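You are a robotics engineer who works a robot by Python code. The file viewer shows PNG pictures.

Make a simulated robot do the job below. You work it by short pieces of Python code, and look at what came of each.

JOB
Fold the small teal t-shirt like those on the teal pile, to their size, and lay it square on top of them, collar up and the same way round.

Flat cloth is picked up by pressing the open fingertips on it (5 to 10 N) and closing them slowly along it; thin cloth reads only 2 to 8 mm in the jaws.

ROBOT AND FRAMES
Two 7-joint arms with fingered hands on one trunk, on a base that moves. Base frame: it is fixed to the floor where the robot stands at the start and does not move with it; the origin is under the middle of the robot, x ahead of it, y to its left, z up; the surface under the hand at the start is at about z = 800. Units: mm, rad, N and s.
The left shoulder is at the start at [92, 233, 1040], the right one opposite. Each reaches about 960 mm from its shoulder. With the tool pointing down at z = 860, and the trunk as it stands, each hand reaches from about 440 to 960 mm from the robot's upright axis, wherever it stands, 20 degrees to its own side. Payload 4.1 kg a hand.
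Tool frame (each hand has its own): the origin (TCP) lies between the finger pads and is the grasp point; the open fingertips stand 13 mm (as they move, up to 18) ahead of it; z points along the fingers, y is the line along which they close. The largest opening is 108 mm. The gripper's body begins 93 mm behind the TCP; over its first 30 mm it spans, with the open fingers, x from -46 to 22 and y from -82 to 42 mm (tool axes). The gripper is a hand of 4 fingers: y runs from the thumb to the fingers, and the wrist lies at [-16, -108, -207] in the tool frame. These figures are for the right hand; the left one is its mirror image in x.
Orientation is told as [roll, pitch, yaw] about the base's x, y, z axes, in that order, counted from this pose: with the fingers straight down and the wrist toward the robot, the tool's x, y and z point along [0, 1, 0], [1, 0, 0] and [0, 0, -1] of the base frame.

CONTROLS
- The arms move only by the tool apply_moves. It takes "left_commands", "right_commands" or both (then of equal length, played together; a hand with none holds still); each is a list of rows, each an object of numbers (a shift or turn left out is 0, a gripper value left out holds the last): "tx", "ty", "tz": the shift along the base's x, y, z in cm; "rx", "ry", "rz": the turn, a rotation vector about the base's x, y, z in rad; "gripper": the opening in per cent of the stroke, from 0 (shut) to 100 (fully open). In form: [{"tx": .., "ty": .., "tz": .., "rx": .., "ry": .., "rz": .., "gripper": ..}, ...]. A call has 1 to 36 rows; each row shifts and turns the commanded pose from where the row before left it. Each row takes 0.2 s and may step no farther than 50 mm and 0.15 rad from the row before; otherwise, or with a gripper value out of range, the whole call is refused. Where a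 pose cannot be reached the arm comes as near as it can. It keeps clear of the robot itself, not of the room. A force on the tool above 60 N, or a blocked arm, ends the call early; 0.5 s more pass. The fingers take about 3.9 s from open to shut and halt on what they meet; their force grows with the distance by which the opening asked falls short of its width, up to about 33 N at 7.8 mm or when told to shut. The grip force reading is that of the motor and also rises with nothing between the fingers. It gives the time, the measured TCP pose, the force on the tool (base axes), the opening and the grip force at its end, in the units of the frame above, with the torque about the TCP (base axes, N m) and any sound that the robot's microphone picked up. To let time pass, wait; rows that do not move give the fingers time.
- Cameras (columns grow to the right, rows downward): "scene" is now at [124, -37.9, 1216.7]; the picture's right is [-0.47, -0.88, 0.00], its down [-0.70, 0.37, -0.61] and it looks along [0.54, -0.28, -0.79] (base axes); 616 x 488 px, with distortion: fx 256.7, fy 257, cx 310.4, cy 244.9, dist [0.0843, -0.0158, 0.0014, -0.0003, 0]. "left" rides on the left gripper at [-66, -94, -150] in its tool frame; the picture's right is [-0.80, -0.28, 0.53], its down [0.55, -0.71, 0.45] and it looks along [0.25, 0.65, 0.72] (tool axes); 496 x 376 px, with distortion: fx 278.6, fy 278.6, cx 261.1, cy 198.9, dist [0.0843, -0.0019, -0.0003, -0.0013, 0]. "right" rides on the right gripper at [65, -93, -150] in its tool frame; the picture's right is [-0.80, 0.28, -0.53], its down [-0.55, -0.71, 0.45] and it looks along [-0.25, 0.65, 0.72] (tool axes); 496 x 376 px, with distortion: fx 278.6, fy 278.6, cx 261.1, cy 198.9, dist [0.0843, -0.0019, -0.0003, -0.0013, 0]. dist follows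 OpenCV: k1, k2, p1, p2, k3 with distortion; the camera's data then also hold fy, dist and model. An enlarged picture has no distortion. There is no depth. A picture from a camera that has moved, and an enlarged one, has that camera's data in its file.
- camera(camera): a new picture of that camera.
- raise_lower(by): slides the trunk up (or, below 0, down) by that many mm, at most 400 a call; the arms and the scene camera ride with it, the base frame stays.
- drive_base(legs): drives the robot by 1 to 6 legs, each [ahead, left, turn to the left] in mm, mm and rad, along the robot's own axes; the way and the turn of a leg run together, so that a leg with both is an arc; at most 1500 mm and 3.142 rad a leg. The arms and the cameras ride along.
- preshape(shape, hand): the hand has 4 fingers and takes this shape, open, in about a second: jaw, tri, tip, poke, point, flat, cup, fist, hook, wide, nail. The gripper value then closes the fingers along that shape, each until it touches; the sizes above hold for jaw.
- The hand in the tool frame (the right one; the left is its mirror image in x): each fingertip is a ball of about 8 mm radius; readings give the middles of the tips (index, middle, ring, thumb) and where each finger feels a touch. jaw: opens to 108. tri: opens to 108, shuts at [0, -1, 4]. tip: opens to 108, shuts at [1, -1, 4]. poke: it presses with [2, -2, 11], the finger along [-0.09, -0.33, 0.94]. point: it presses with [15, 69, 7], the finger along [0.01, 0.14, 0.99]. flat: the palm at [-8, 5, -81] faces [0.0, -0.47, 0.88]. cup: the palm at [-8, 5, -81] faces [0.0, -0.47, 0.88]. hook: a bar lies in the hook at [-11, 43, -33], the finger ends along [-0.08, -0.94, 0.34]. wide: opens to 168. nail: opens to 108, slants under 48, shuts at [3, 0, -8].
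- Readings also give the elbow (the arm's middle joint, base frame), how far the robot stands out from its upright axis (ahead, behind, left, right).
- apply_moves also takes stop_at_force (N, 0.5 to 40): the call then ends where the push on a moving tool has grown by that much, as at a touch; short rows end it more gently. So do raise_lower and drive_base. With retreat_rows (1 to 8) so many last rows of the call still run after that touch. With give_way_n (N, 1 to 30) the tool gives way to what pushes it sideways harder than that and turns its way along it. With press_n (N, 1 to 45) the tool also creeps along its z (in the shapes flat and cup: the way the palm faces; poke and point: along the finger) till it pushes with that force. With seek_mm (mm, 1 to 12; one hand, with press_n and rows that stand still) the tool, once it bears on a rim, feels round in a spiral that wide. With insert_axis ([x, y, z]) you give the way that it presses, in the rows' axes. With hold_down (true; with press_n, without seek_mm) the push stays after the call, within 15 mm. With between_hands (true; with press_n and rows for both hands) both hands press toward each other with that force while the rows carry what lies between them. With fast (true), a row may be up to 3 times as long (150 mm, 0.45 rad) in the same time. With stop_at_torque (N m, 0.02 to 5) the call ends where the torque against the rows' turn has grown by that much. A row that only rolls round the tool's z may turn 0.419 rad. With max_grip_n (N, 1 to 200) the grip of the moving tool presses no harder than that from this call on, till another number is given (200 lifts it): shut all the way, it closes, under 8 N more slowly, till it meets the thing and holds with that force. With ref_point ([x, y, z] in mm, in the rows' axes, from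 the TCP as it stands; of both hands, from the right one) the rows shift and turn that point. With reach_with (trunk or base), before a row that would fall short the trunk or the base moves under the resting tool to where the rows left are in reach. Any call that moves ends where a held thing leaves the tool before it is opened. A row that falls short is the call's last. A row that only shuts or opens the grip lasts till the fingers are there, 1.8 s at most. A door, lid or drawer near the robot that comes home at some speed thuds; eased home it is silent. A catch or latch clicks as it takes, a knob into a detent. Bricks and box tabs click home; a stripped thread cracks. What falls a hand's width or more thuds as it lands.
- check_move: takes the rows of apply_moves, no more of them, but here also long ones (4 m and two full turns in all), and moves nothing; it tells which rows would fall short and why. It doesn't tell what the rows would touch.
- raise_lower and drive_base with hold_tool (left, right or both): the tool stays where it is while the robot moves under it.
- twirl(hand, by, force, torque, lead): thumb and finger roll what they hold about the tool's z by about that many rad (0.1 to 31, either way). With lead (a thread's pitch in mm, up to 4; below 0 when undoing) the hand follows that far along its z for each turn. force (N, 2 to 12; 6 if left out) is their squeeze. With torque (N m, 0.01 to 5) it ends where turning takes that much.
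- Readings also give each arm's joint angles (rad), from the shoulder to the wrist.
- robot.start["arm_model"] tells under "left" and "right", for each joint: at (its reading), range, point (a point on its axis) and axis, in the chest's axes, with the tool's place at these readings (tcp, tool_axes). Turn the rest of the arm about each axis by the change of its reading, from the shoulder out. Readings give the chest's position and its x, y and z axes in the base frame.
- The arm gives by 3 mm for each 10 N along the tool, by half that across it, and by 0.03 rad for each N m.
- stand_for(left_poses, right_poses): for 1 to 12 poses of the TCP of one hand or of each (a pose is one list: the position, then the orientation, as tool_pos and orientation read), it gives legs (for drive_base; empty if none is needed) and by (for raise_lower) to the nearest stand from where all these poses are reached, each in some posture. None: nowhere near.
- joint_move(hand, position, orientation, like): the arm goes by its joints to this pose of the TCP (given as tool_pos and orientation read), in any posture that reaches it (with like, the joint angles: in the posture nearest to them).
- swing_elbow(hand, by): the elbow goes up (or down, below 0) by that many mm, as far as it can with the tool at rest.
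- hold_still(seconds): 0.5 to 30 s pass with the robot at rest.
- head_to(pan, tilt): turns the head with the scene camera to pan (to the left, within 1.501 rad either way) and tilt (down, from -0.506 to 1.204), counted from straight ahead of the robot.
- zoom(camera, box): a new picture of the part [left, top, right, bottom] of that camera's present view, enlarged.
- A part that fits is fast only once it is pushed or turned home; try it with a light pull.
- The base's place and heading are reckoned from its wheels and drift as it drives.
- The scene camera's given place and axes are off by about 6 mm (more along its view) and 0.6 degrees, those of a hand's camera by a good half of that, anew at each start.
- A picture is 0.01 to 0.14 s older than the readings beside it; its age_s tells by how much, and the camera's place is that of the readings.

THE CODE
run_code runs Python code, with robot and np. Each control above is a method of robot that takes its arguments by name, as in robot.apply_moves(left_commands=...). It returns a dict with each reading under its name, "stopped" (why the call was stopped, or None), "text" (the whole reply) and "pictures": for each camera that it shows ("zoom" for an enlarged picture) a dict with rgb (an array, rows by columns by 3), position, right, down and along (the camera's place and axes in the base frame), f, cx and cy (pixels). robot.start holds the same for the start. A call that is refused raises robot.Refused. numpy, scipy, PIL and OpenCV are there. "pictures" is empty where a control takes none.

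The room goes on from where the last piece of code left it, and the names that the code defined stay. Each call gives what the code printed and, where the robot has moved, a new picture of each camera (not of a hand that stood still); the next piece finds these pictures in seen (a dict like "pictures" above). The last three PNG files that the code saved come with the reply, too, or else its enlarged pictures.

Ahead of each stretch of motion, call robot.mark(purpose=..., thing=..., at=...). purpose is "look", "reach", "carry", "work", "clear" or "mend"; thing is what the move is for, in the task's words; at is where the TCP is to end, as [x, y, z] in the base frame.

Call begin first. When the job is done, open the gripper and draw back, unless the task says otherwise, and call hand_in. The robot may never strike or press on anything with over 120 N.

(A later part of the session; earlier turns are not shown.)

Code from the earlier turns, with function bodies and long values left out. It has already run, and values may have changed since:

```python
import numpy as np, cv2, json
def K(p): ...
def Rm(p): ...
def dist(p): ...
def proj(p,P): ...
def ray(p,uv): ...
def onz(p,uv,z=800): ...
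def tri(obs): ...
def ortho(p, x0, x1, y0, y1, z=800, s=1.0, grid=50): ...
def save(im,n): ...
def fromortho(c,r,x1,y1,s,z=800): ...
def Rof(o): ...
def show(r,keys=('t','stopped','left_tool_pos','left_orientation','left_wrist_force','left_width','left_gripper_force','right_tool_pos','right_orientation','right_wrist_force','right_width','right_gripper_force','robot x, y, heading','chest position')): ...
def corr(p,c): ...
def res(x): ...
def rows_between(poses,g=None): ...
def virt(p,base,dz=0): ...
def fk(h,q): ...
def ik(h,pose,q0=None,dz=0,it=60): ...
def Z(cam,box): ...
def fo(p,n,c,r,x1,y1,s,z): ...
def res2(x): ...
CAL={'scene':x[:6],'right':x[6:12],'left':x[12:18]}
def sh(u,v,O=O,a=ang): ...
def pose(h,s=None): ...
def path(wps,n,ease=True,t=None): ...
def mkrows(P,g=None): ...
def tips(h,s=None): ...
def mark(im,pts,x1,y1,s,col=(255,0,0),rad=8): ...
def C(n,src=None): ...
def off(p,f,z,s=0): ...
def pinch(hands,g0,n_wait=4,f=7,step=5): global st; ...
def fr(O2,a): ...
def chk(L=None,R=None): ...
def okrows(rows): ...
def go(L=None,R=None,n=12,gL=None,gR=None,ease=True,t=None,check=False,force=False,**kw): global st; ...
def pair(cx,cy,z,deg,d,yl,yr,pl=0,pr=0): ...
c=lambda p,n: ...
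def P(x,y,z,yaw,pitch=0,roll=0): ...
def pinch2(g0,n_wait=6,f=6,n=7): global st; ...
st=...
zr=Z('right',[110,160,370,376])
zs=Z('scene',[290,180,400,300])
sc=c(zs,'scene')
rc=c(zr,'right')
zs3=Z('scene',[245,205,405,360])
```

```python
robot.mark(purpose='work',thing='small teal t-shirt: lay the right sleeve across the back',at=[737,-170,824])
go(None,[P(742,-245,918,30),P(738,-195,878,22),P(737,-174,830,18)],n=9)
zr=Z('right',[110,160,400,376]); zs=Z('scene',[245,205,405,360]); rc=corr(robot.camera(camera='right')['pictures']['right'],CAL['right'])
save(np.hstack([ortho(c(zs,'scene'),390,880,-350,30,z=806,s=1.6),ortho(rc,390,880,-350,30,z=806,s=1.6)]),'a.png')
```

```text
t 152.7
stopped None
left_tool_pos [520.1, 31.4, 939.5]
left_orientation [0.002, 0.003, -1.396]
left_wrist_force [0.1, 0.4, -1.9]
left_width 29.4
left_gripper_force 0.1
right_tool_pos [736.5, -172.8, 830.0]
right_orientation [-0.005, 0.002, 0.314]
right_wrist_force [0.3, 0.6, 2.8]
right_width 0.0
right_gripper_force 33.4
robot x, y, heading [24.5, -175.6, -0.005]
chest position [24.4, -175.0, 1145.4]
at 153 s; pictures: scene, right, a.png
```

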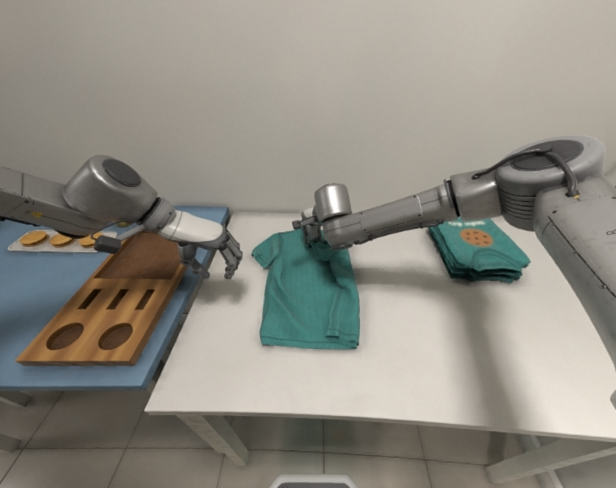

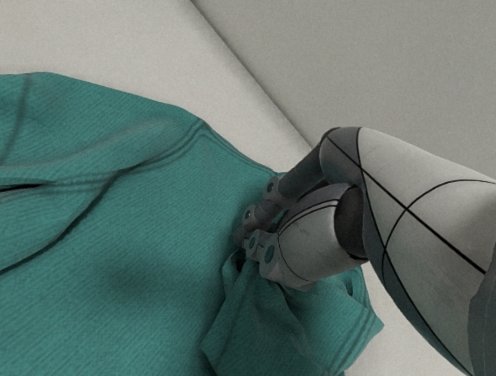

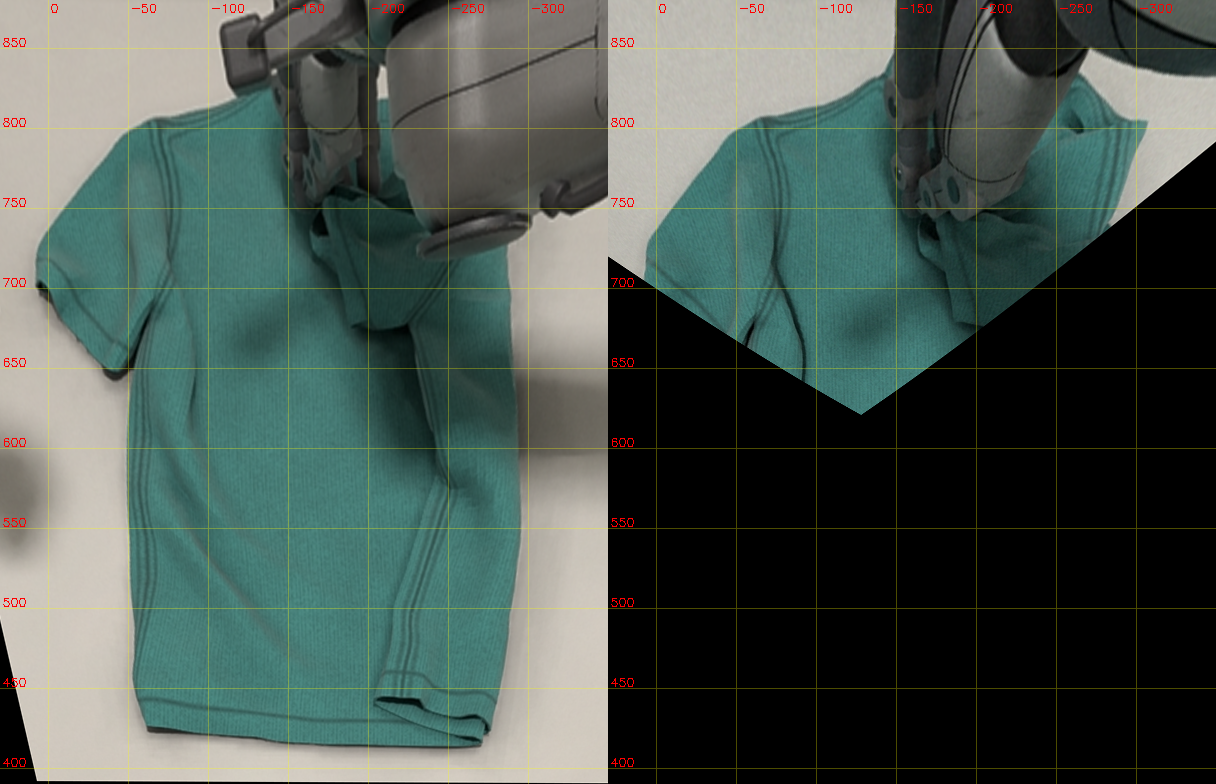

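```python
zr=Z('right',[190,220,400,376]); zs=Z('scene',[300,215,380,295])
save(cv2.resize(zr['rgb'],None,fx=2,fy=2,interpolation=cv2.INTER_CUBIC),'a.png'); save(zs['rgb'],'b.png')
for z_ in (806,815,825,835): print(z_,np.round(onz(C('right'),(383,325),z_)))
```

```text
806 [ 803. -306.  806.]
815 [ 794. -298.  815.]
825 [ 784. -288.  825.]
835 [ 774. -279.  835.]
at 153 s; pictures: a.png, b.png
```

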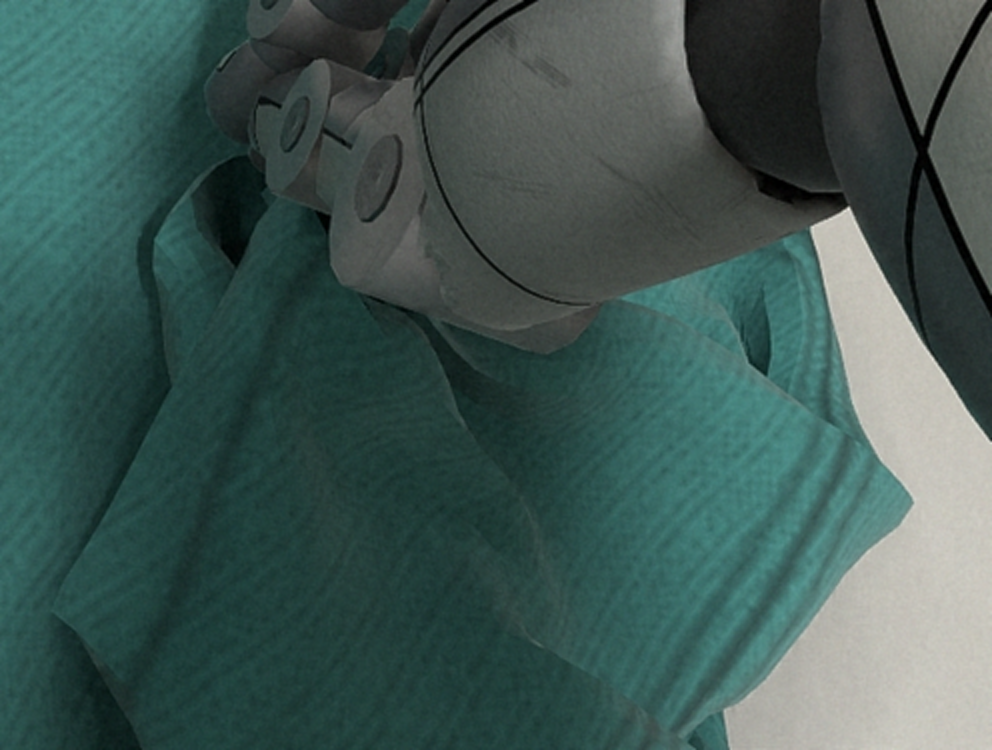

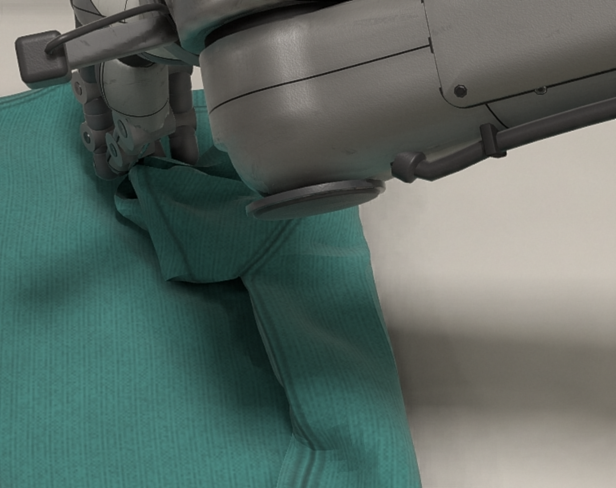

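```python
go(None,[P(732,-160,823,18)],n=3,ease=False)
robot.mark(purpose='reach',thing='small teal t-shirt: left sleeve and left hem corner',at=[720,-10,815])
st=robot.apply_moves(right_commands=[{'gripper':18},{'gripper':36,'tz':0.3}])
go([P(560,35,938,-80),P(640,35,925,-78),P(705,20,900,-75)],[P(730,-162,865,20),P(650,-260,920,50),P(520,-330,930,75)],n=12,gL=38,gR=36,t=[0,.25,.62,1])
zs=Z('scene',[245,205,405,360])
save(ortho(c(zs,'scene'),390,880,-350,30,z=806,s=2),'a.png'); save(zs['rgb'],'b.png')
```

```text
t 153.8
stopped None
left_tool_pos [520.1, 31.4, 939.5]
left_orientation [0.004, 0.003, -1.396]
left_wrist_force [-0.2, -2.1, 0.1]
left_width 29.4
left_gripper_force 0.0
right_tool_pos [733.0, -160.3, 822.9]
right_orientation [0.002, 0.002, 0.314]
right_wrist_force [-0.3, -0.8, 0.6]
right_width 0.0
right_gripper_force 33.2
robot x, y, heading [24.5, -175.6, -0.005]
chest position [24.4, -174.9, 1138.1]
t 159.3
stopped None
left_tool_pos [704.1, 18.7, 900.2]
left_orientation [-0.005, -0.002, -1.314]
left_wrist_force [-1.1, -2.8, 0.4]
left_width 40.2
left_gripper_force 0.0
right_tool_pos [519.9, -329.8, 929.9]
right_orientation [0.002, 0.0, 1.309]
right_wrist_force [1.8, -1.4, 1.3]
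right_width 38.7
right_gripper_force 0.0
robot x, y, heading [24.5, -175.6, -0.005]
chest position [24.2, -176.2, 1138.2]
at 159 s; pictures: scene, right, left, a.png, b.png
```

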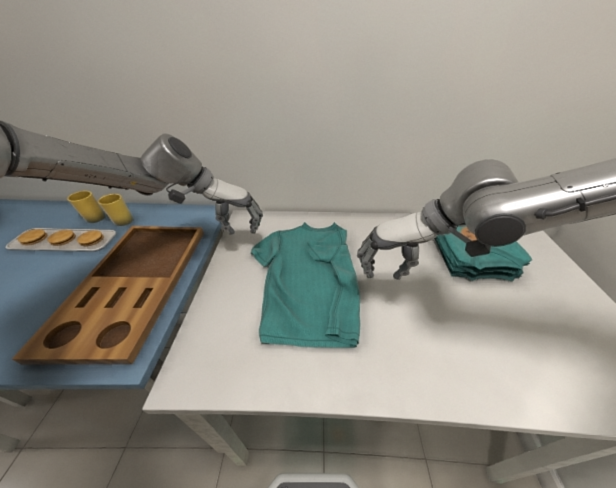

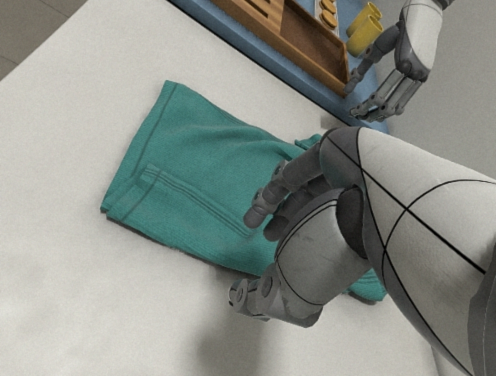

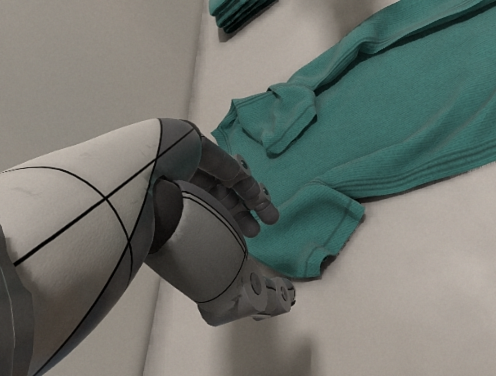

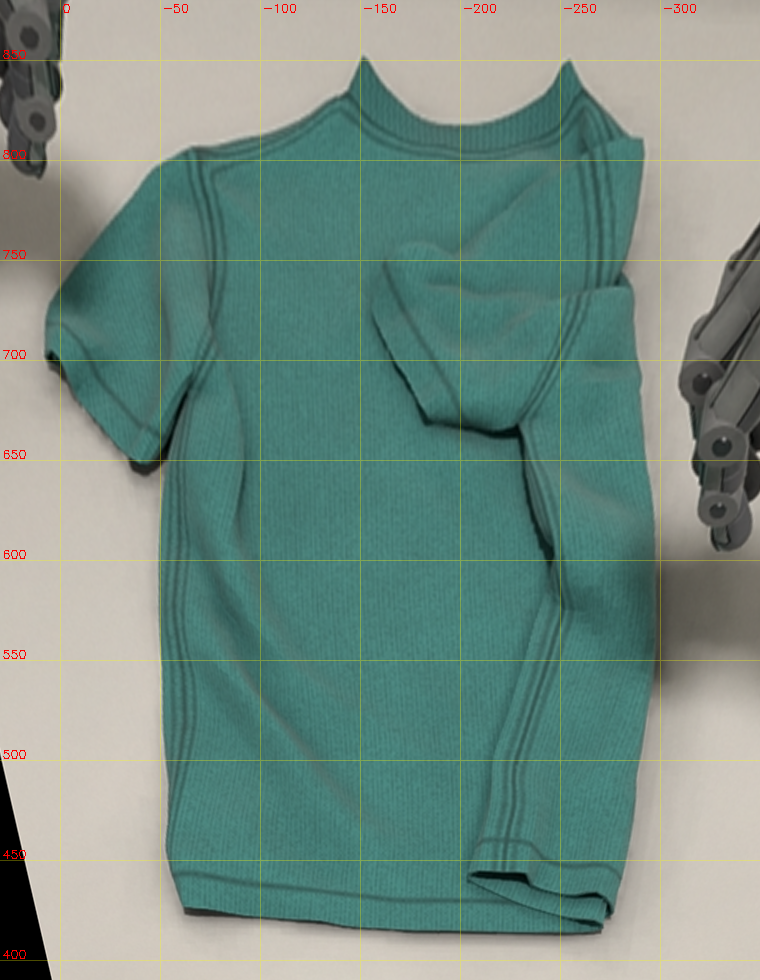

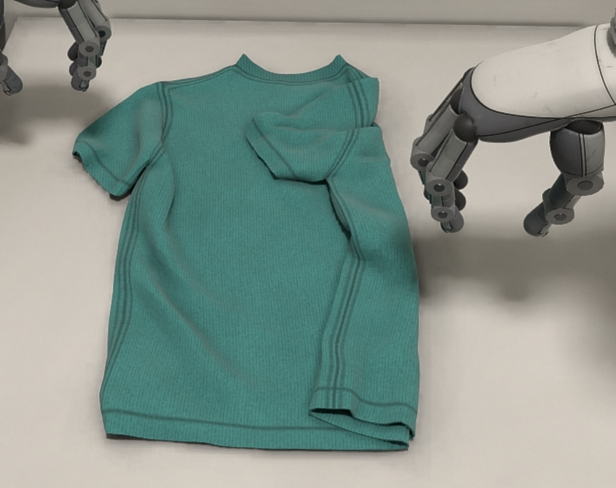

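```python
P7=dict(seen)
zl=Z('left',[250,165,390,290])
save(ortho(c(zl,'left'),620,820,-110,40,z=805,s=4),'a.png')
L=[P(712,0,865,-35),P(714,-13,842,-12,-.02)]
R=[P(495,-190,915,85,.1),P(490,-110,890,90,.25)]
go(L,R,n=10,gL=34,gR=36,t=[0,.6,1])
lc=corr(robot.camera(camera='left')['pictures']['left'],CAL['left'])
save(mark(ortho(lc,620,820,-110,40,z=805,s=4),tips('left'),820,40,4),'b.png')
```

```text
t 162.5
stopped None
left_tool_pos [714.5, -12.4, 842.4]
left_orientation [-0.002, -0.014, -0.208]
left_wrist_force [0.4, -1.8, 0.0]
left_width 37.5
left_gripper_force 0.0
right_tool_pos [490.7, -109.9, 890.2]
right_orientation [0.0, 0.248, 1.573]
right_wrist_force [0.8, 1.4, 0.5]
right_width 38.7
right_gripper_force 0.1
robot x, y, heading [24.5, -175.6, -0.005]
chest position [24.6, -175.3, 1138.0]
at 163 s; pictures: scene, right, left, a.png, b.png
```

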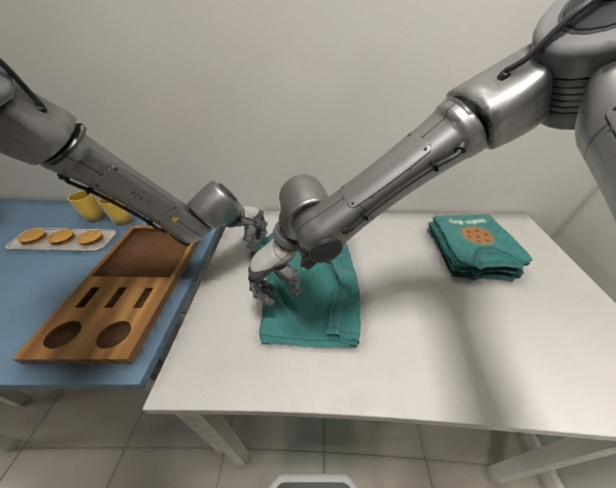

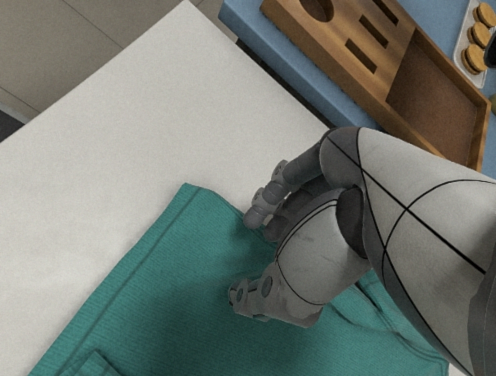

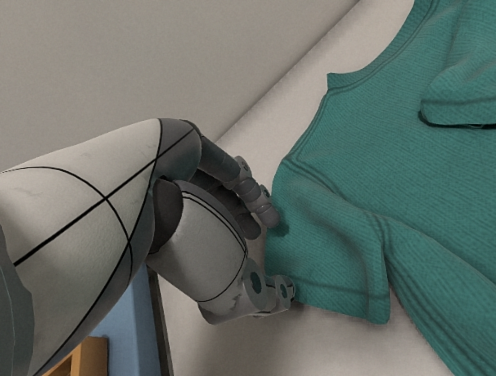

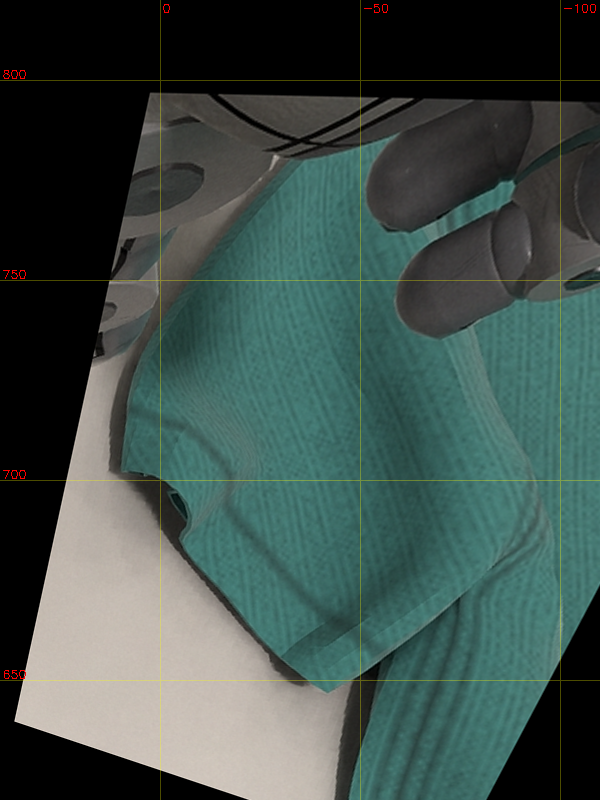

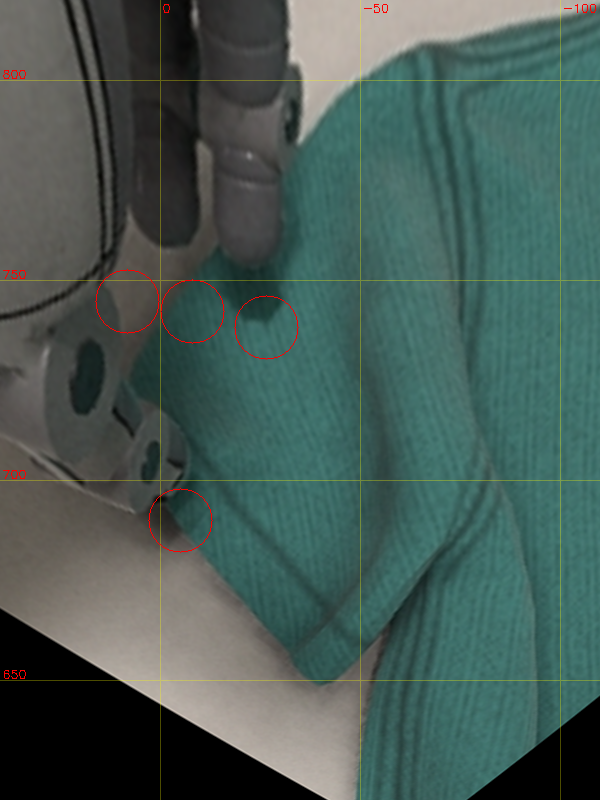

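```python
go([P(714,-16,820,-10,-.025)],None,n=3,ease=False)
pinch2({'left':34},f=7)
robot.mark(purpose='work',thing='small teal t-shirt: fold the left side in',at=[741,-231,826])
go([P(728,-5,845,-10,0,-.1),P(738,-45,905,-10,0,-.1),P(738,-98,930,-10,0,0)],None,n=9)
zl=Z('left',[130,150,420,376]); zs=Z('scene',[215,200,335,360])
```

```text
t 163.7
stopped None
left_tool_pos [714.0, -16.7, 820.1]
left_orientation [0.0, -0.024, -0.176]
left_wrist_force [-0.8, -2.5, 1.7]
left_width 37.5
left_gripper_force 0.1
right_tool_pos [490.6, -110.0, 890.0]
right_orientation [0.002, 0.25, 1.573]
right_wrist_force [0.3, 1.2, 1.5]
right_width 38.7
right_gripper_force 0.1
robot x, y, heading [24.5, -175.6, -0.005]
chest position [24.6, -175.3, 1138.3]
t 169.4
stopped None
left_tool_pos [714.8, -17.6, 813.3]
left_orientation [0.003, -0.033, -0.169]
left_wrist_force [-2.0, -2.6, 7.8]
left_width 6.3
left_gripper_force 33.0
right_tool_pos [489.8, -110.4, 890.6]
right_orientation [0.0, 0.248, 1.572]
right_wrist_force [0.6, 1.4, 1.0]
right_width 38.7
right_gripper_force 0.0
robot x, y, heading [24.5, -175.6, -0.005]
chest position [23.5, -175.6, 1138.3]
left [[-7.5, 13.2, 4.2], [10.3, 9.5, 3.3], [27.6, 6.6, -0.3], [-1.8, -2.1, -1.6]]
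t 171.7
stopped None
left_tool_pos [738.1, -97.4, 926.5]
left_orientation [0.0, 0.007, -0.176]
left_wrist_force [0.9, 0.4, 0.0]
left_width 4.2
left_gripper_force 33.0
right_tool_pos [490.3, -110.4, 890.4]
right_orientation [0.0, 0.248, 1.574]
right_wrist_force [-0.5, 1.5, 0.9]
right_width 38.7
right_gripper_force 0.1
robot x, y, heading [24.5, -175.6, -0.005]
chest position [24.6, -175.7, 1137.5]
at 172 s; pictures: scene, left, 228_zoom.png, 229_zoom.png
```

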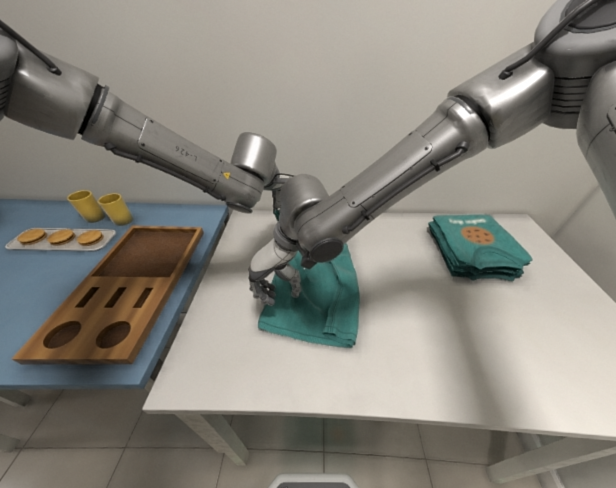

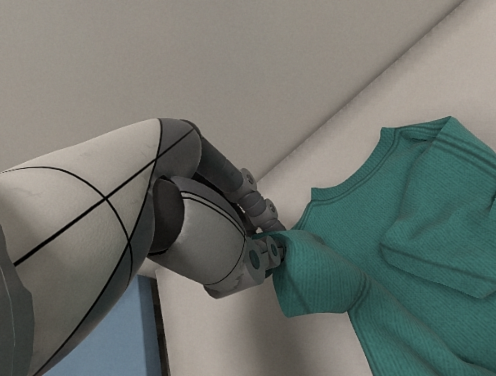

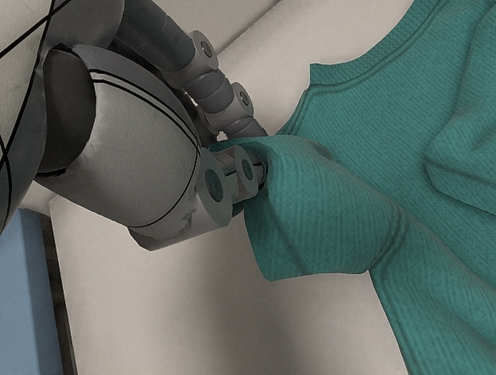

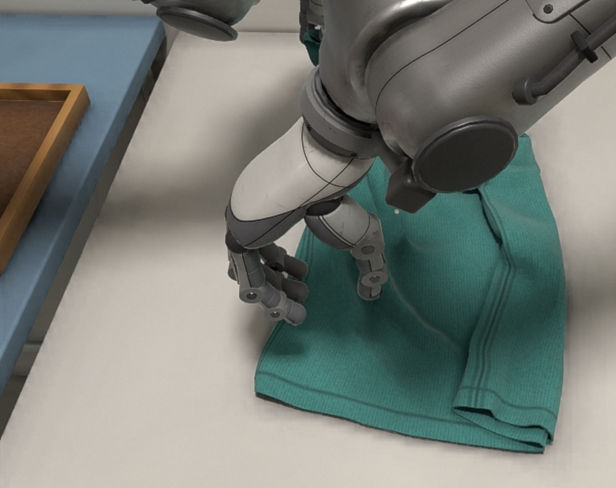

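```python
rc=corr(robot.camera(camera='right')['pictures']['right'],CAL['right']); lc=C('left')
save(np.hstack([ortho(c(zs,'scene'),390,880,-320,20,z=805,s=1.6),ortho(rc,390,880,-200,40,z=805,s=1.6),ortho(lc,390,880,-320,20,z=805,s=1.6)]),'a.png'); save(rc['rgb'],'b.png')
for z_ in (850,865,880,895): 
    q=onz(lc,(349,313),z_); print(z_,np.round(q),np.round(np.linalg.norm(q-pose('left')[:3])))
```

```text
850 [ 700. -106.  850.] 86.0
865 [ 695. -109.  865.] 76.0
880 [ 691. -111.  880.] 68.0
895 [ 687. -114.  895.] 62.0
at 172 s; pictures: a.png, b.png
```

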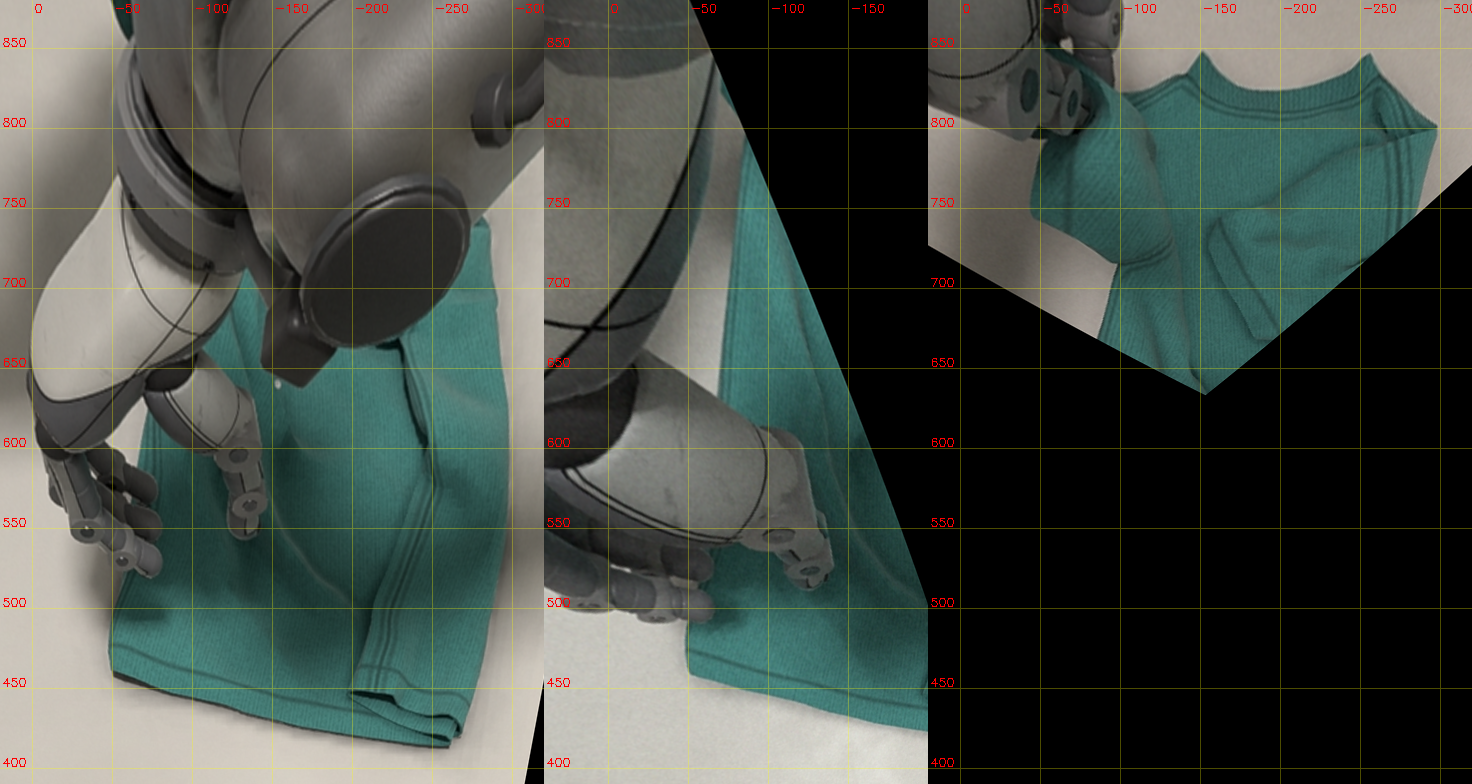

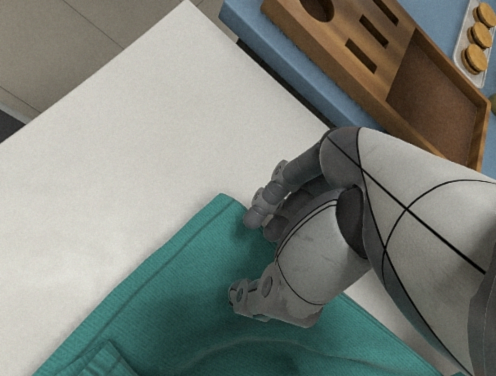

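```python
robot.mark(purpose='reach',thing='small teal t-shirt: left hem corner',at=[500,-82,828])
R=[P(520,-62,862,90,.42),P(530,-58,828,90,.45),P(526,-86,827,90,.45),P(502,-84,829,90,.45)]
go(None,R,n=13,t=[0,.35,.58,.8,1])
print(np.round(tips('right')))
zr=Z('right',[130,150,350,350]); zs=Z('scene',[225,265,325,350])
```

```text
Traceback (most recent call last):
  File "code67", line 4, in <module>
    go(None,R,n=13,t=[0,.35,.58,.8,1])
    ~~^^^^^^^^^^^^^^^^^^^^^^^^^^^^^^^^
  File "code32", line 12, in go
    if 'fall short' in txt and not force: raise RuntimeError(txt)
                                          ^^^^^^^^^^^^^^^^^^^^^^^
RuntimeError: right hand would fall short: row 4, 5, 6, 7 (row 4: the arm would meet the other arm; short by 14.0 mm and 0.035 rad; another posture of the arm reaches the last pose; with reach_with the robot looks for a place from which the rows are in reach)
at 172 s; pictures: scene
```

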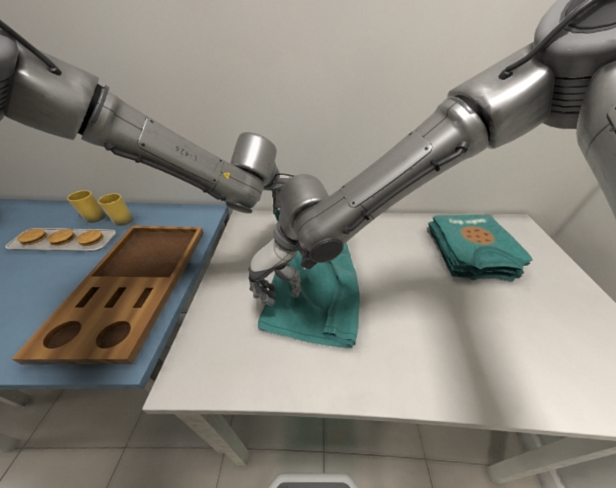

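```python
L=[P(738,-98,928,-35,.12),P(738,-98,928,-42,.15),P(738,-98,928,-42,.15),P(738,-98,928,-42,.15)]
R=[P(505,-66,862,90,.40),P(526,-58,828,90,.45),P(524,-86,827,90,.45),P(502,-84,829,90,.45)]
go(L,R,n=13,t=[0,.35,.58,.8,1])
print(np.round(tips('right')))
zr=Z('right',[130,150,350,350]); zs=Z('scene',[225,265,325,350])
```

```text
t 174.9
stopped None
left_tool_pos [738.2, -97.4, 928.4]
left_orientation [-0.003, 0.147, -0.73]
left_wrist_force [-0.9, -1.7, -0.2]
left_width 3.3
left_gripper_force 33.1
right_tool_pos [502.0, -84.2, 828.5]
right_orientation [-0.002, 0.452, 1.571]
right_wrist_force [2.5, 2.0, 0.5]
right_width 38.7
right_gripper_force 0.0
robot x, y, heading [24.5, -175.6, -0.005]
chest position [24.9, -175.1, 1139.3]
[[ 493.  -62.  813.]
 [ 513.  -61.  813.]
 [ 529.  -59.  816.]
 [ 504. -111.  838.]]
at 175 s; pictures: scene, right, left, 236_zoom.png, 237_zoom.png
```

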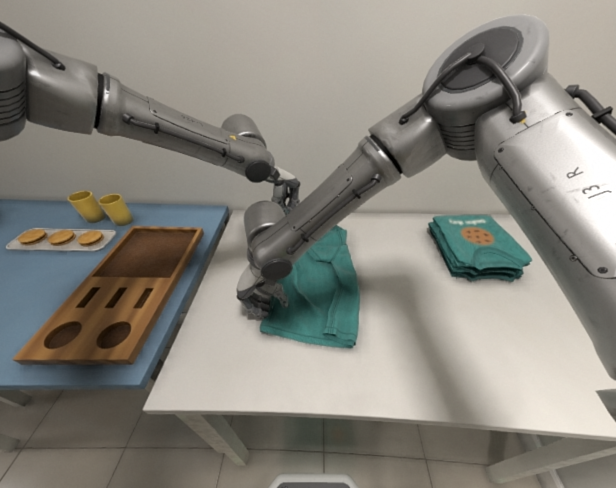

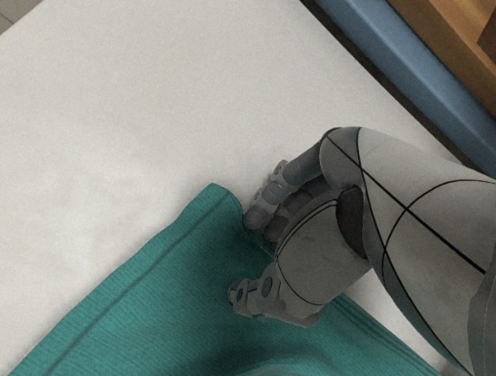

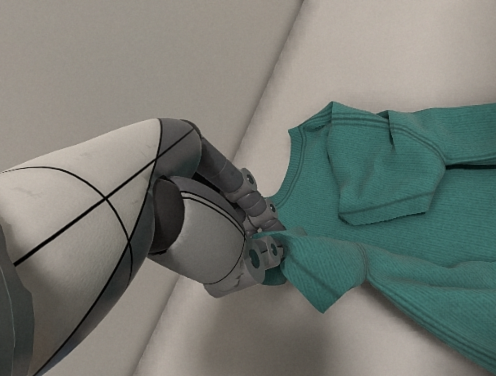

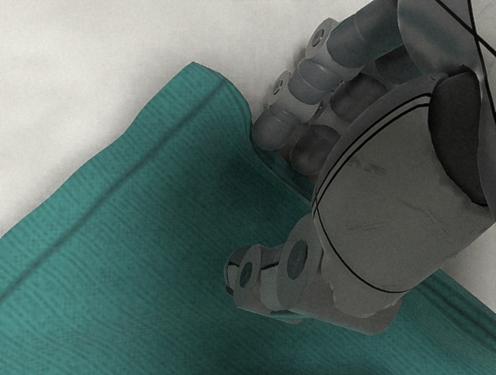

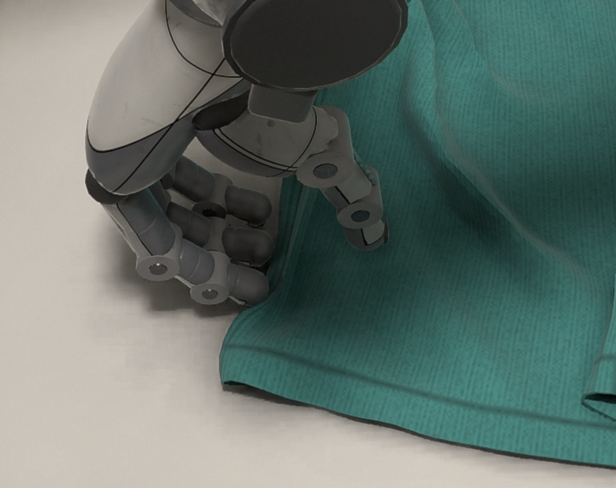

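```python
lc=C('left'); rc=C('right')
zl=Z('left',[330,240,496,376]); zr2=Z('right',[320,270,460,376])
def green_edge(p,pts): return [ray(p,q) for q in pts]
n=np.cross(ray(lc,(368,290)),ray(lc,(490,376))); 
for uv in ((350,296),(380,324),(410,350),(436,372)):
    d=ray(rc,uv);o=rc['position']; print(np.round(o+d*((lc['position']-o)@n)/(d@n)))
print(lc['position'],rc['position'])
for z_ in (805,820,835,850): print(z_,np.round(onz(lc,(490,376),z_)),np.round(onz(lc,(430,335),z_)),np.round(onz(rc,(350,296),z_)),np.round(onz(rc,(436,372),z_)))
```

```text
[591. -72. 816.]
[616. -79. 827.]
[634. -85. 840.]
[647. -89. 851.]
[ 642.42160323  -96.60116572 1090.43379778] [ 437.80566502 -103.12111493 1006.15581811]
805 [608. -77. 805.] [644. -85. 805.] [600. -71. 805.] [710. -85. 805.]
820 [610. -78. 820.] [644. -86. 820.] [588. -73. 820.] [690. -86. 820.]
835 [612. -79. 835.] [644. -87. 835.] [576. -75. 835.] [669. -87. 835.]
850 [614. -80. 850.] [644. -87. 850.] [564. -78. 850.] [649. -89. 850.]
at 175 s; pictures: 239_zoom.png, 240_zoom.png
```

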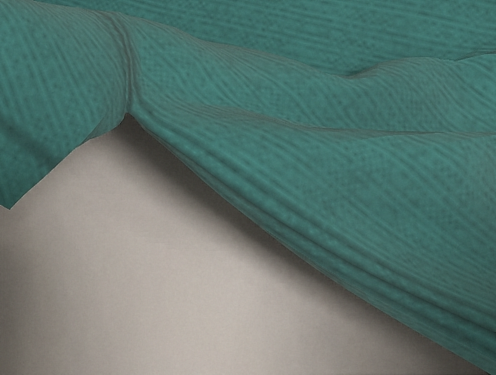

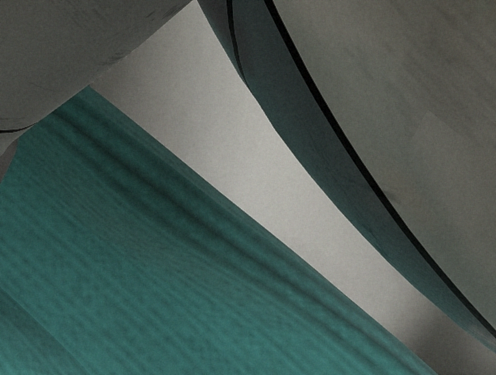

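```python
go(None,[P(499,-85,826,90,.28),P(497,-86,819,90,.06)],n=5,gR=34)
print(np.round(tips('right')))
pinch2({'right':34},f=7,n_wait=5)
zr=Z('right',[130,150,350,350]); zs=Z('scene',[235,275,325,350])
```

```text
t 177.3
stopped None
left_tool_pos [737.9, -98.2, 928.4]
left_orientation [-0.003, 0.147, -0.738]
left_wrist_force [-1.1, -1.8, -0.9]
left_width 3.3
left_gripper_force 33.5
right_tool_pos [496.8, -85.9, 819.7]
right_orientation [0.002, 0.061, 1.566]
right_wrist_force [1.6, 0.6, 0.4]
right_width 37.8
right_gripper_force 0.0
robot x, y, heading [24.5, -175.6, -0.005]
chest position [24.8, -175.7, 1137.4]
[[ 488.  -60.  815.]
 [ 507.  -61.  815.]
 [ 524.  -59.  817.]
 [ 499. -113.  819.]]
t 181.4
stopped None
left_tool_pos [737.8, -98.3, 928.5]
left_orientation [-0.003, 0.147, -0.738]
left_wrist_force [-0.9, -1.6, -0.5]
left_width 3.3
left_gripper_force 32.8
right_tool_pos [497.9, -85.0, 812.7]
right_orientation [0.002, 0.056, 1.564]
right_wrist_force [1.7, -0.8, 8.4]
right_width 6.6
right_gripper_force 32.6
robot x, y, heading [24.5, -175.6, -0.005]
chest position [24.6, -175.8, 1137.5]
right [[7.2, 11.5, 3.0], [-11.0, 9.7, 2.8], [-27.0, 6.7, 1.3], [2.1, -4.0, 0.4]]
at 182 s; pictures: scene, right, 244_zoom.png, 245_zoom.png
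```

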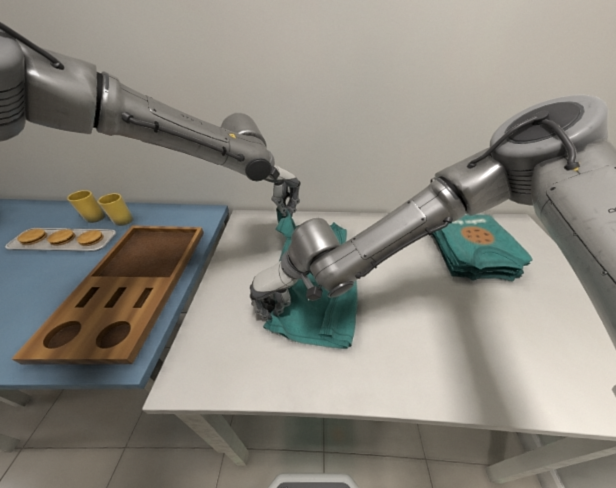

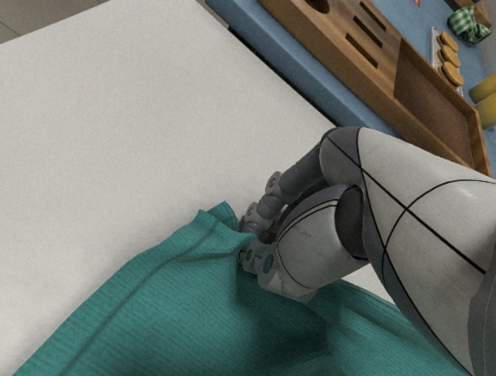

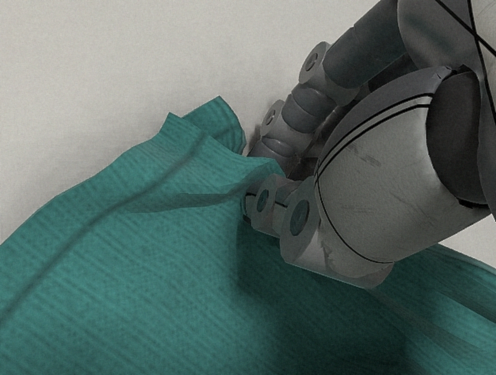

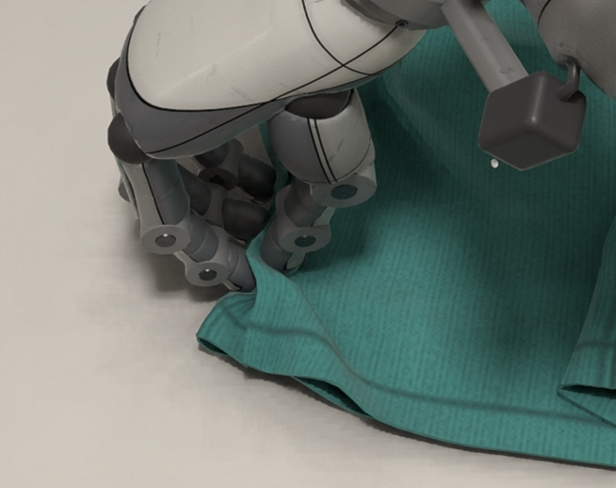

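```python
robot.mark(purpose='work',thing='small teal t-shirt: fold the left side in',at=[718,-228,832])
L=[P(724,-110,926,-42,.12),P(717,-165,905,-42,.05),P(717,-208,868,-42,0),P(718,-224,836,-42,0)]
R=[P(470,-88,838,90,-.05),P(456,-105,846,90,-.25),P(454,-122,840,90,-.42),P(454,-131,829,90,-.5)]
go(L,R,n=13,t=[0,.28,.55,.8,1])
zs=Z('scene',[245,205,405,360]); lc=corr(robot.camera(camera='left')['pictures']['left'],CAL['left']); rc=corr(robot.camera(camera='right')['pictures']['right'],CAL['right'])
save(np.hstack([ortho(c(zs,'scene'),390,880,-320,-30,z=806,s=1.6),ortho(lc,390,880,-320,-30,z=806,s=1.6),ortho(rc,390,880,-320,-30,z=806,s=1.6)]),'a.png'); save(zs['rgb'],'b.png')
```

```text
t 185.6
stopped None
left_tool_pos [717.9, -223.6, 835.6]
left_orientation [0.003, 0.003, -0.726]
left_wrist_force [-1.4, -1.7, 1.5]
left_width 3.0
left_gripper_force 33.8
right_tool_pos [452.8, -131.5, 827.1]
right_orientation [-0.003, -0.492, 1.578]
right_wrist_force [2.1, -1.0, 3.1]
right_width 1.5
right_gripper_force 33.3
robot x, y, heading [24.5, -175.6, -0.005]
chest position [24.5, -176.9, 1137.7]
at 186 s; pictures: scene, right, left, a.png, b.png
```

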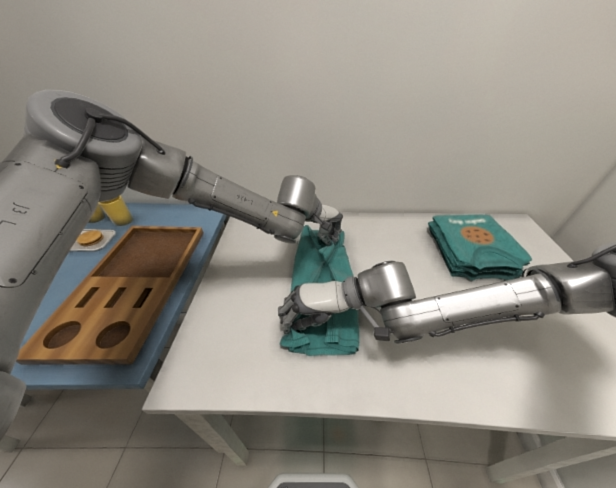

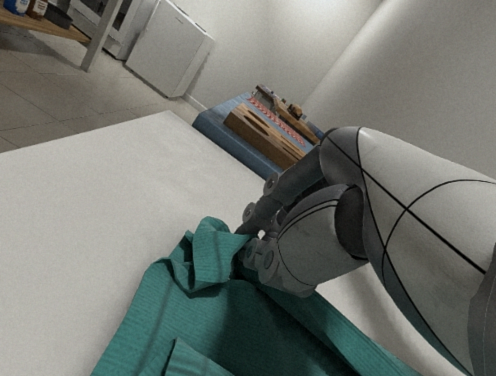

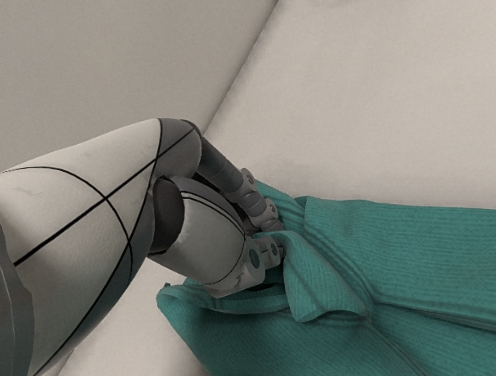

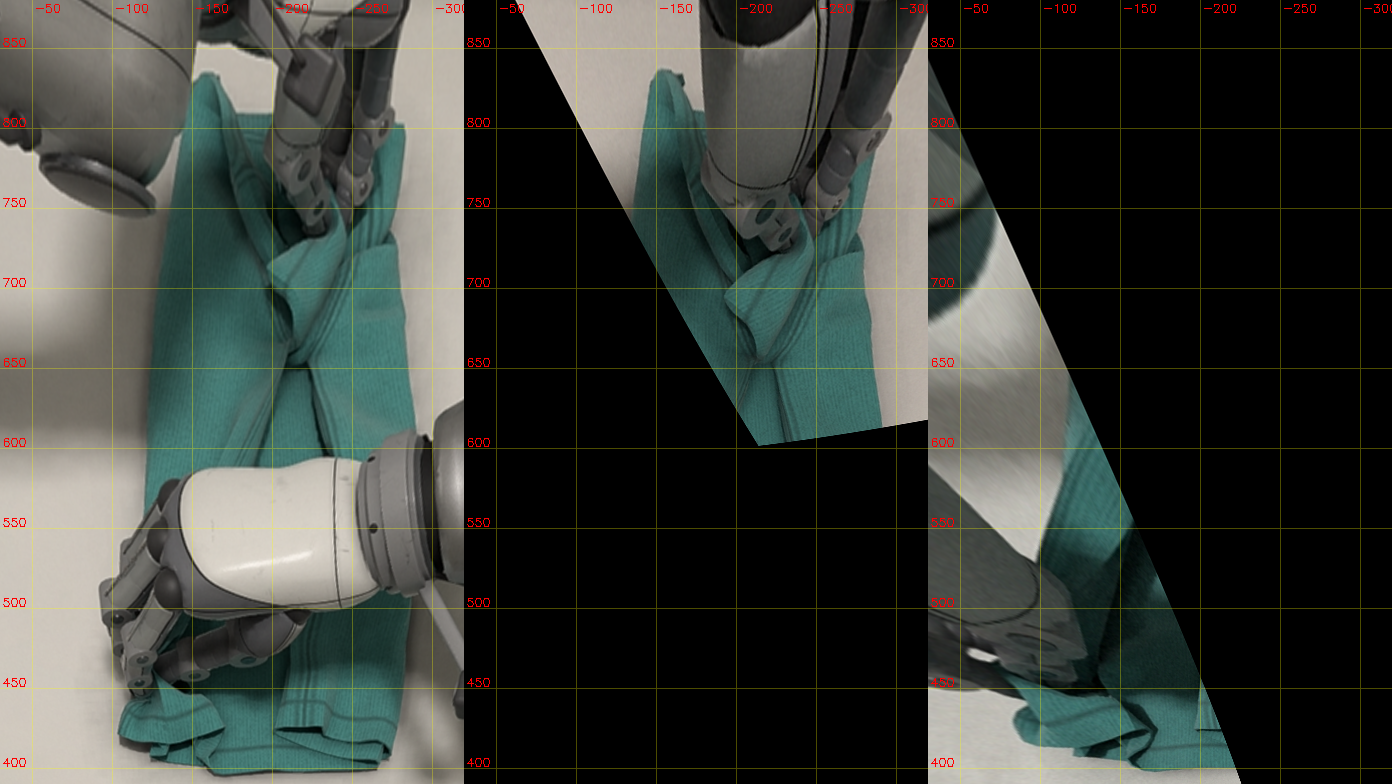

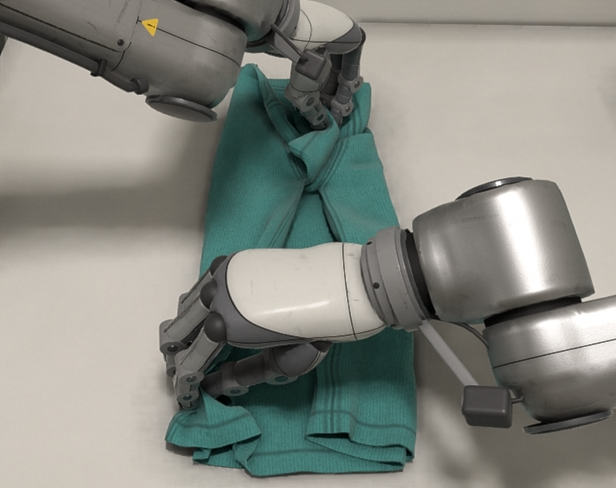

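```python
robot.mark(purpose='mend',thing='small teal t-shirt: re-lay the left fold wider',at=[722,-176,832])
L=[P(720,-175,885,-42,0),P(724,-92,905,-42,0),P(724,-128,893,-42,0),P(723,-162,865,-42,0),P(722,-174,834,-42,0)]
R=[P(453,-120,838,90,-.4),P(453,-104,838,90,-.3),P(453,-110,840,90,-.35),P(453,-120,835,90,-.45),P(453,-123,828,90,-.5)]
go(L,R,n=15,t=[0,.22,.5,.66,.84,1])
def strip(zz=806,s=1.6,hands=('left',)):
    global zs
    zs=Z('scene',[245,205,405,360]); ims=[ortho(c(zs,'scene'),380,880,-330,-60,z=zz,s=s)]
    for h in hands: ims.append(ortho(corr(robot.camera(camera=h)['pictures'][h],CAL[h]),380,880,-330,-60,z=zz,s=s))
    save(np.hstack(ims),'a.png'); save(zs['rgb'],'b.png')
strip()
```

```text
t 189.2
stopped None
left_tool_pos [722.0, -173.0, 834.6]
left_orientation [-0.004, 0.0, -0.735]
left_wrist_force [-1.3, -2.6, 2.0]
left_width 3.0
left_gripper_force 32.8
right_tool_pos [453.1, -123.1, 827.7]
right_orientation [0.002, -0.503, 1.567]
right_wrist_force [1.6, 0.2, 2.9]
right_width 1.5
right_gripper_force 33.4
robot x, y, heading [24.5, -175.6, -0.005]
chest position [24.4, -176.6, 1137.7]
at 189 s; pictures: scene, right, left, a.png, b.png
```

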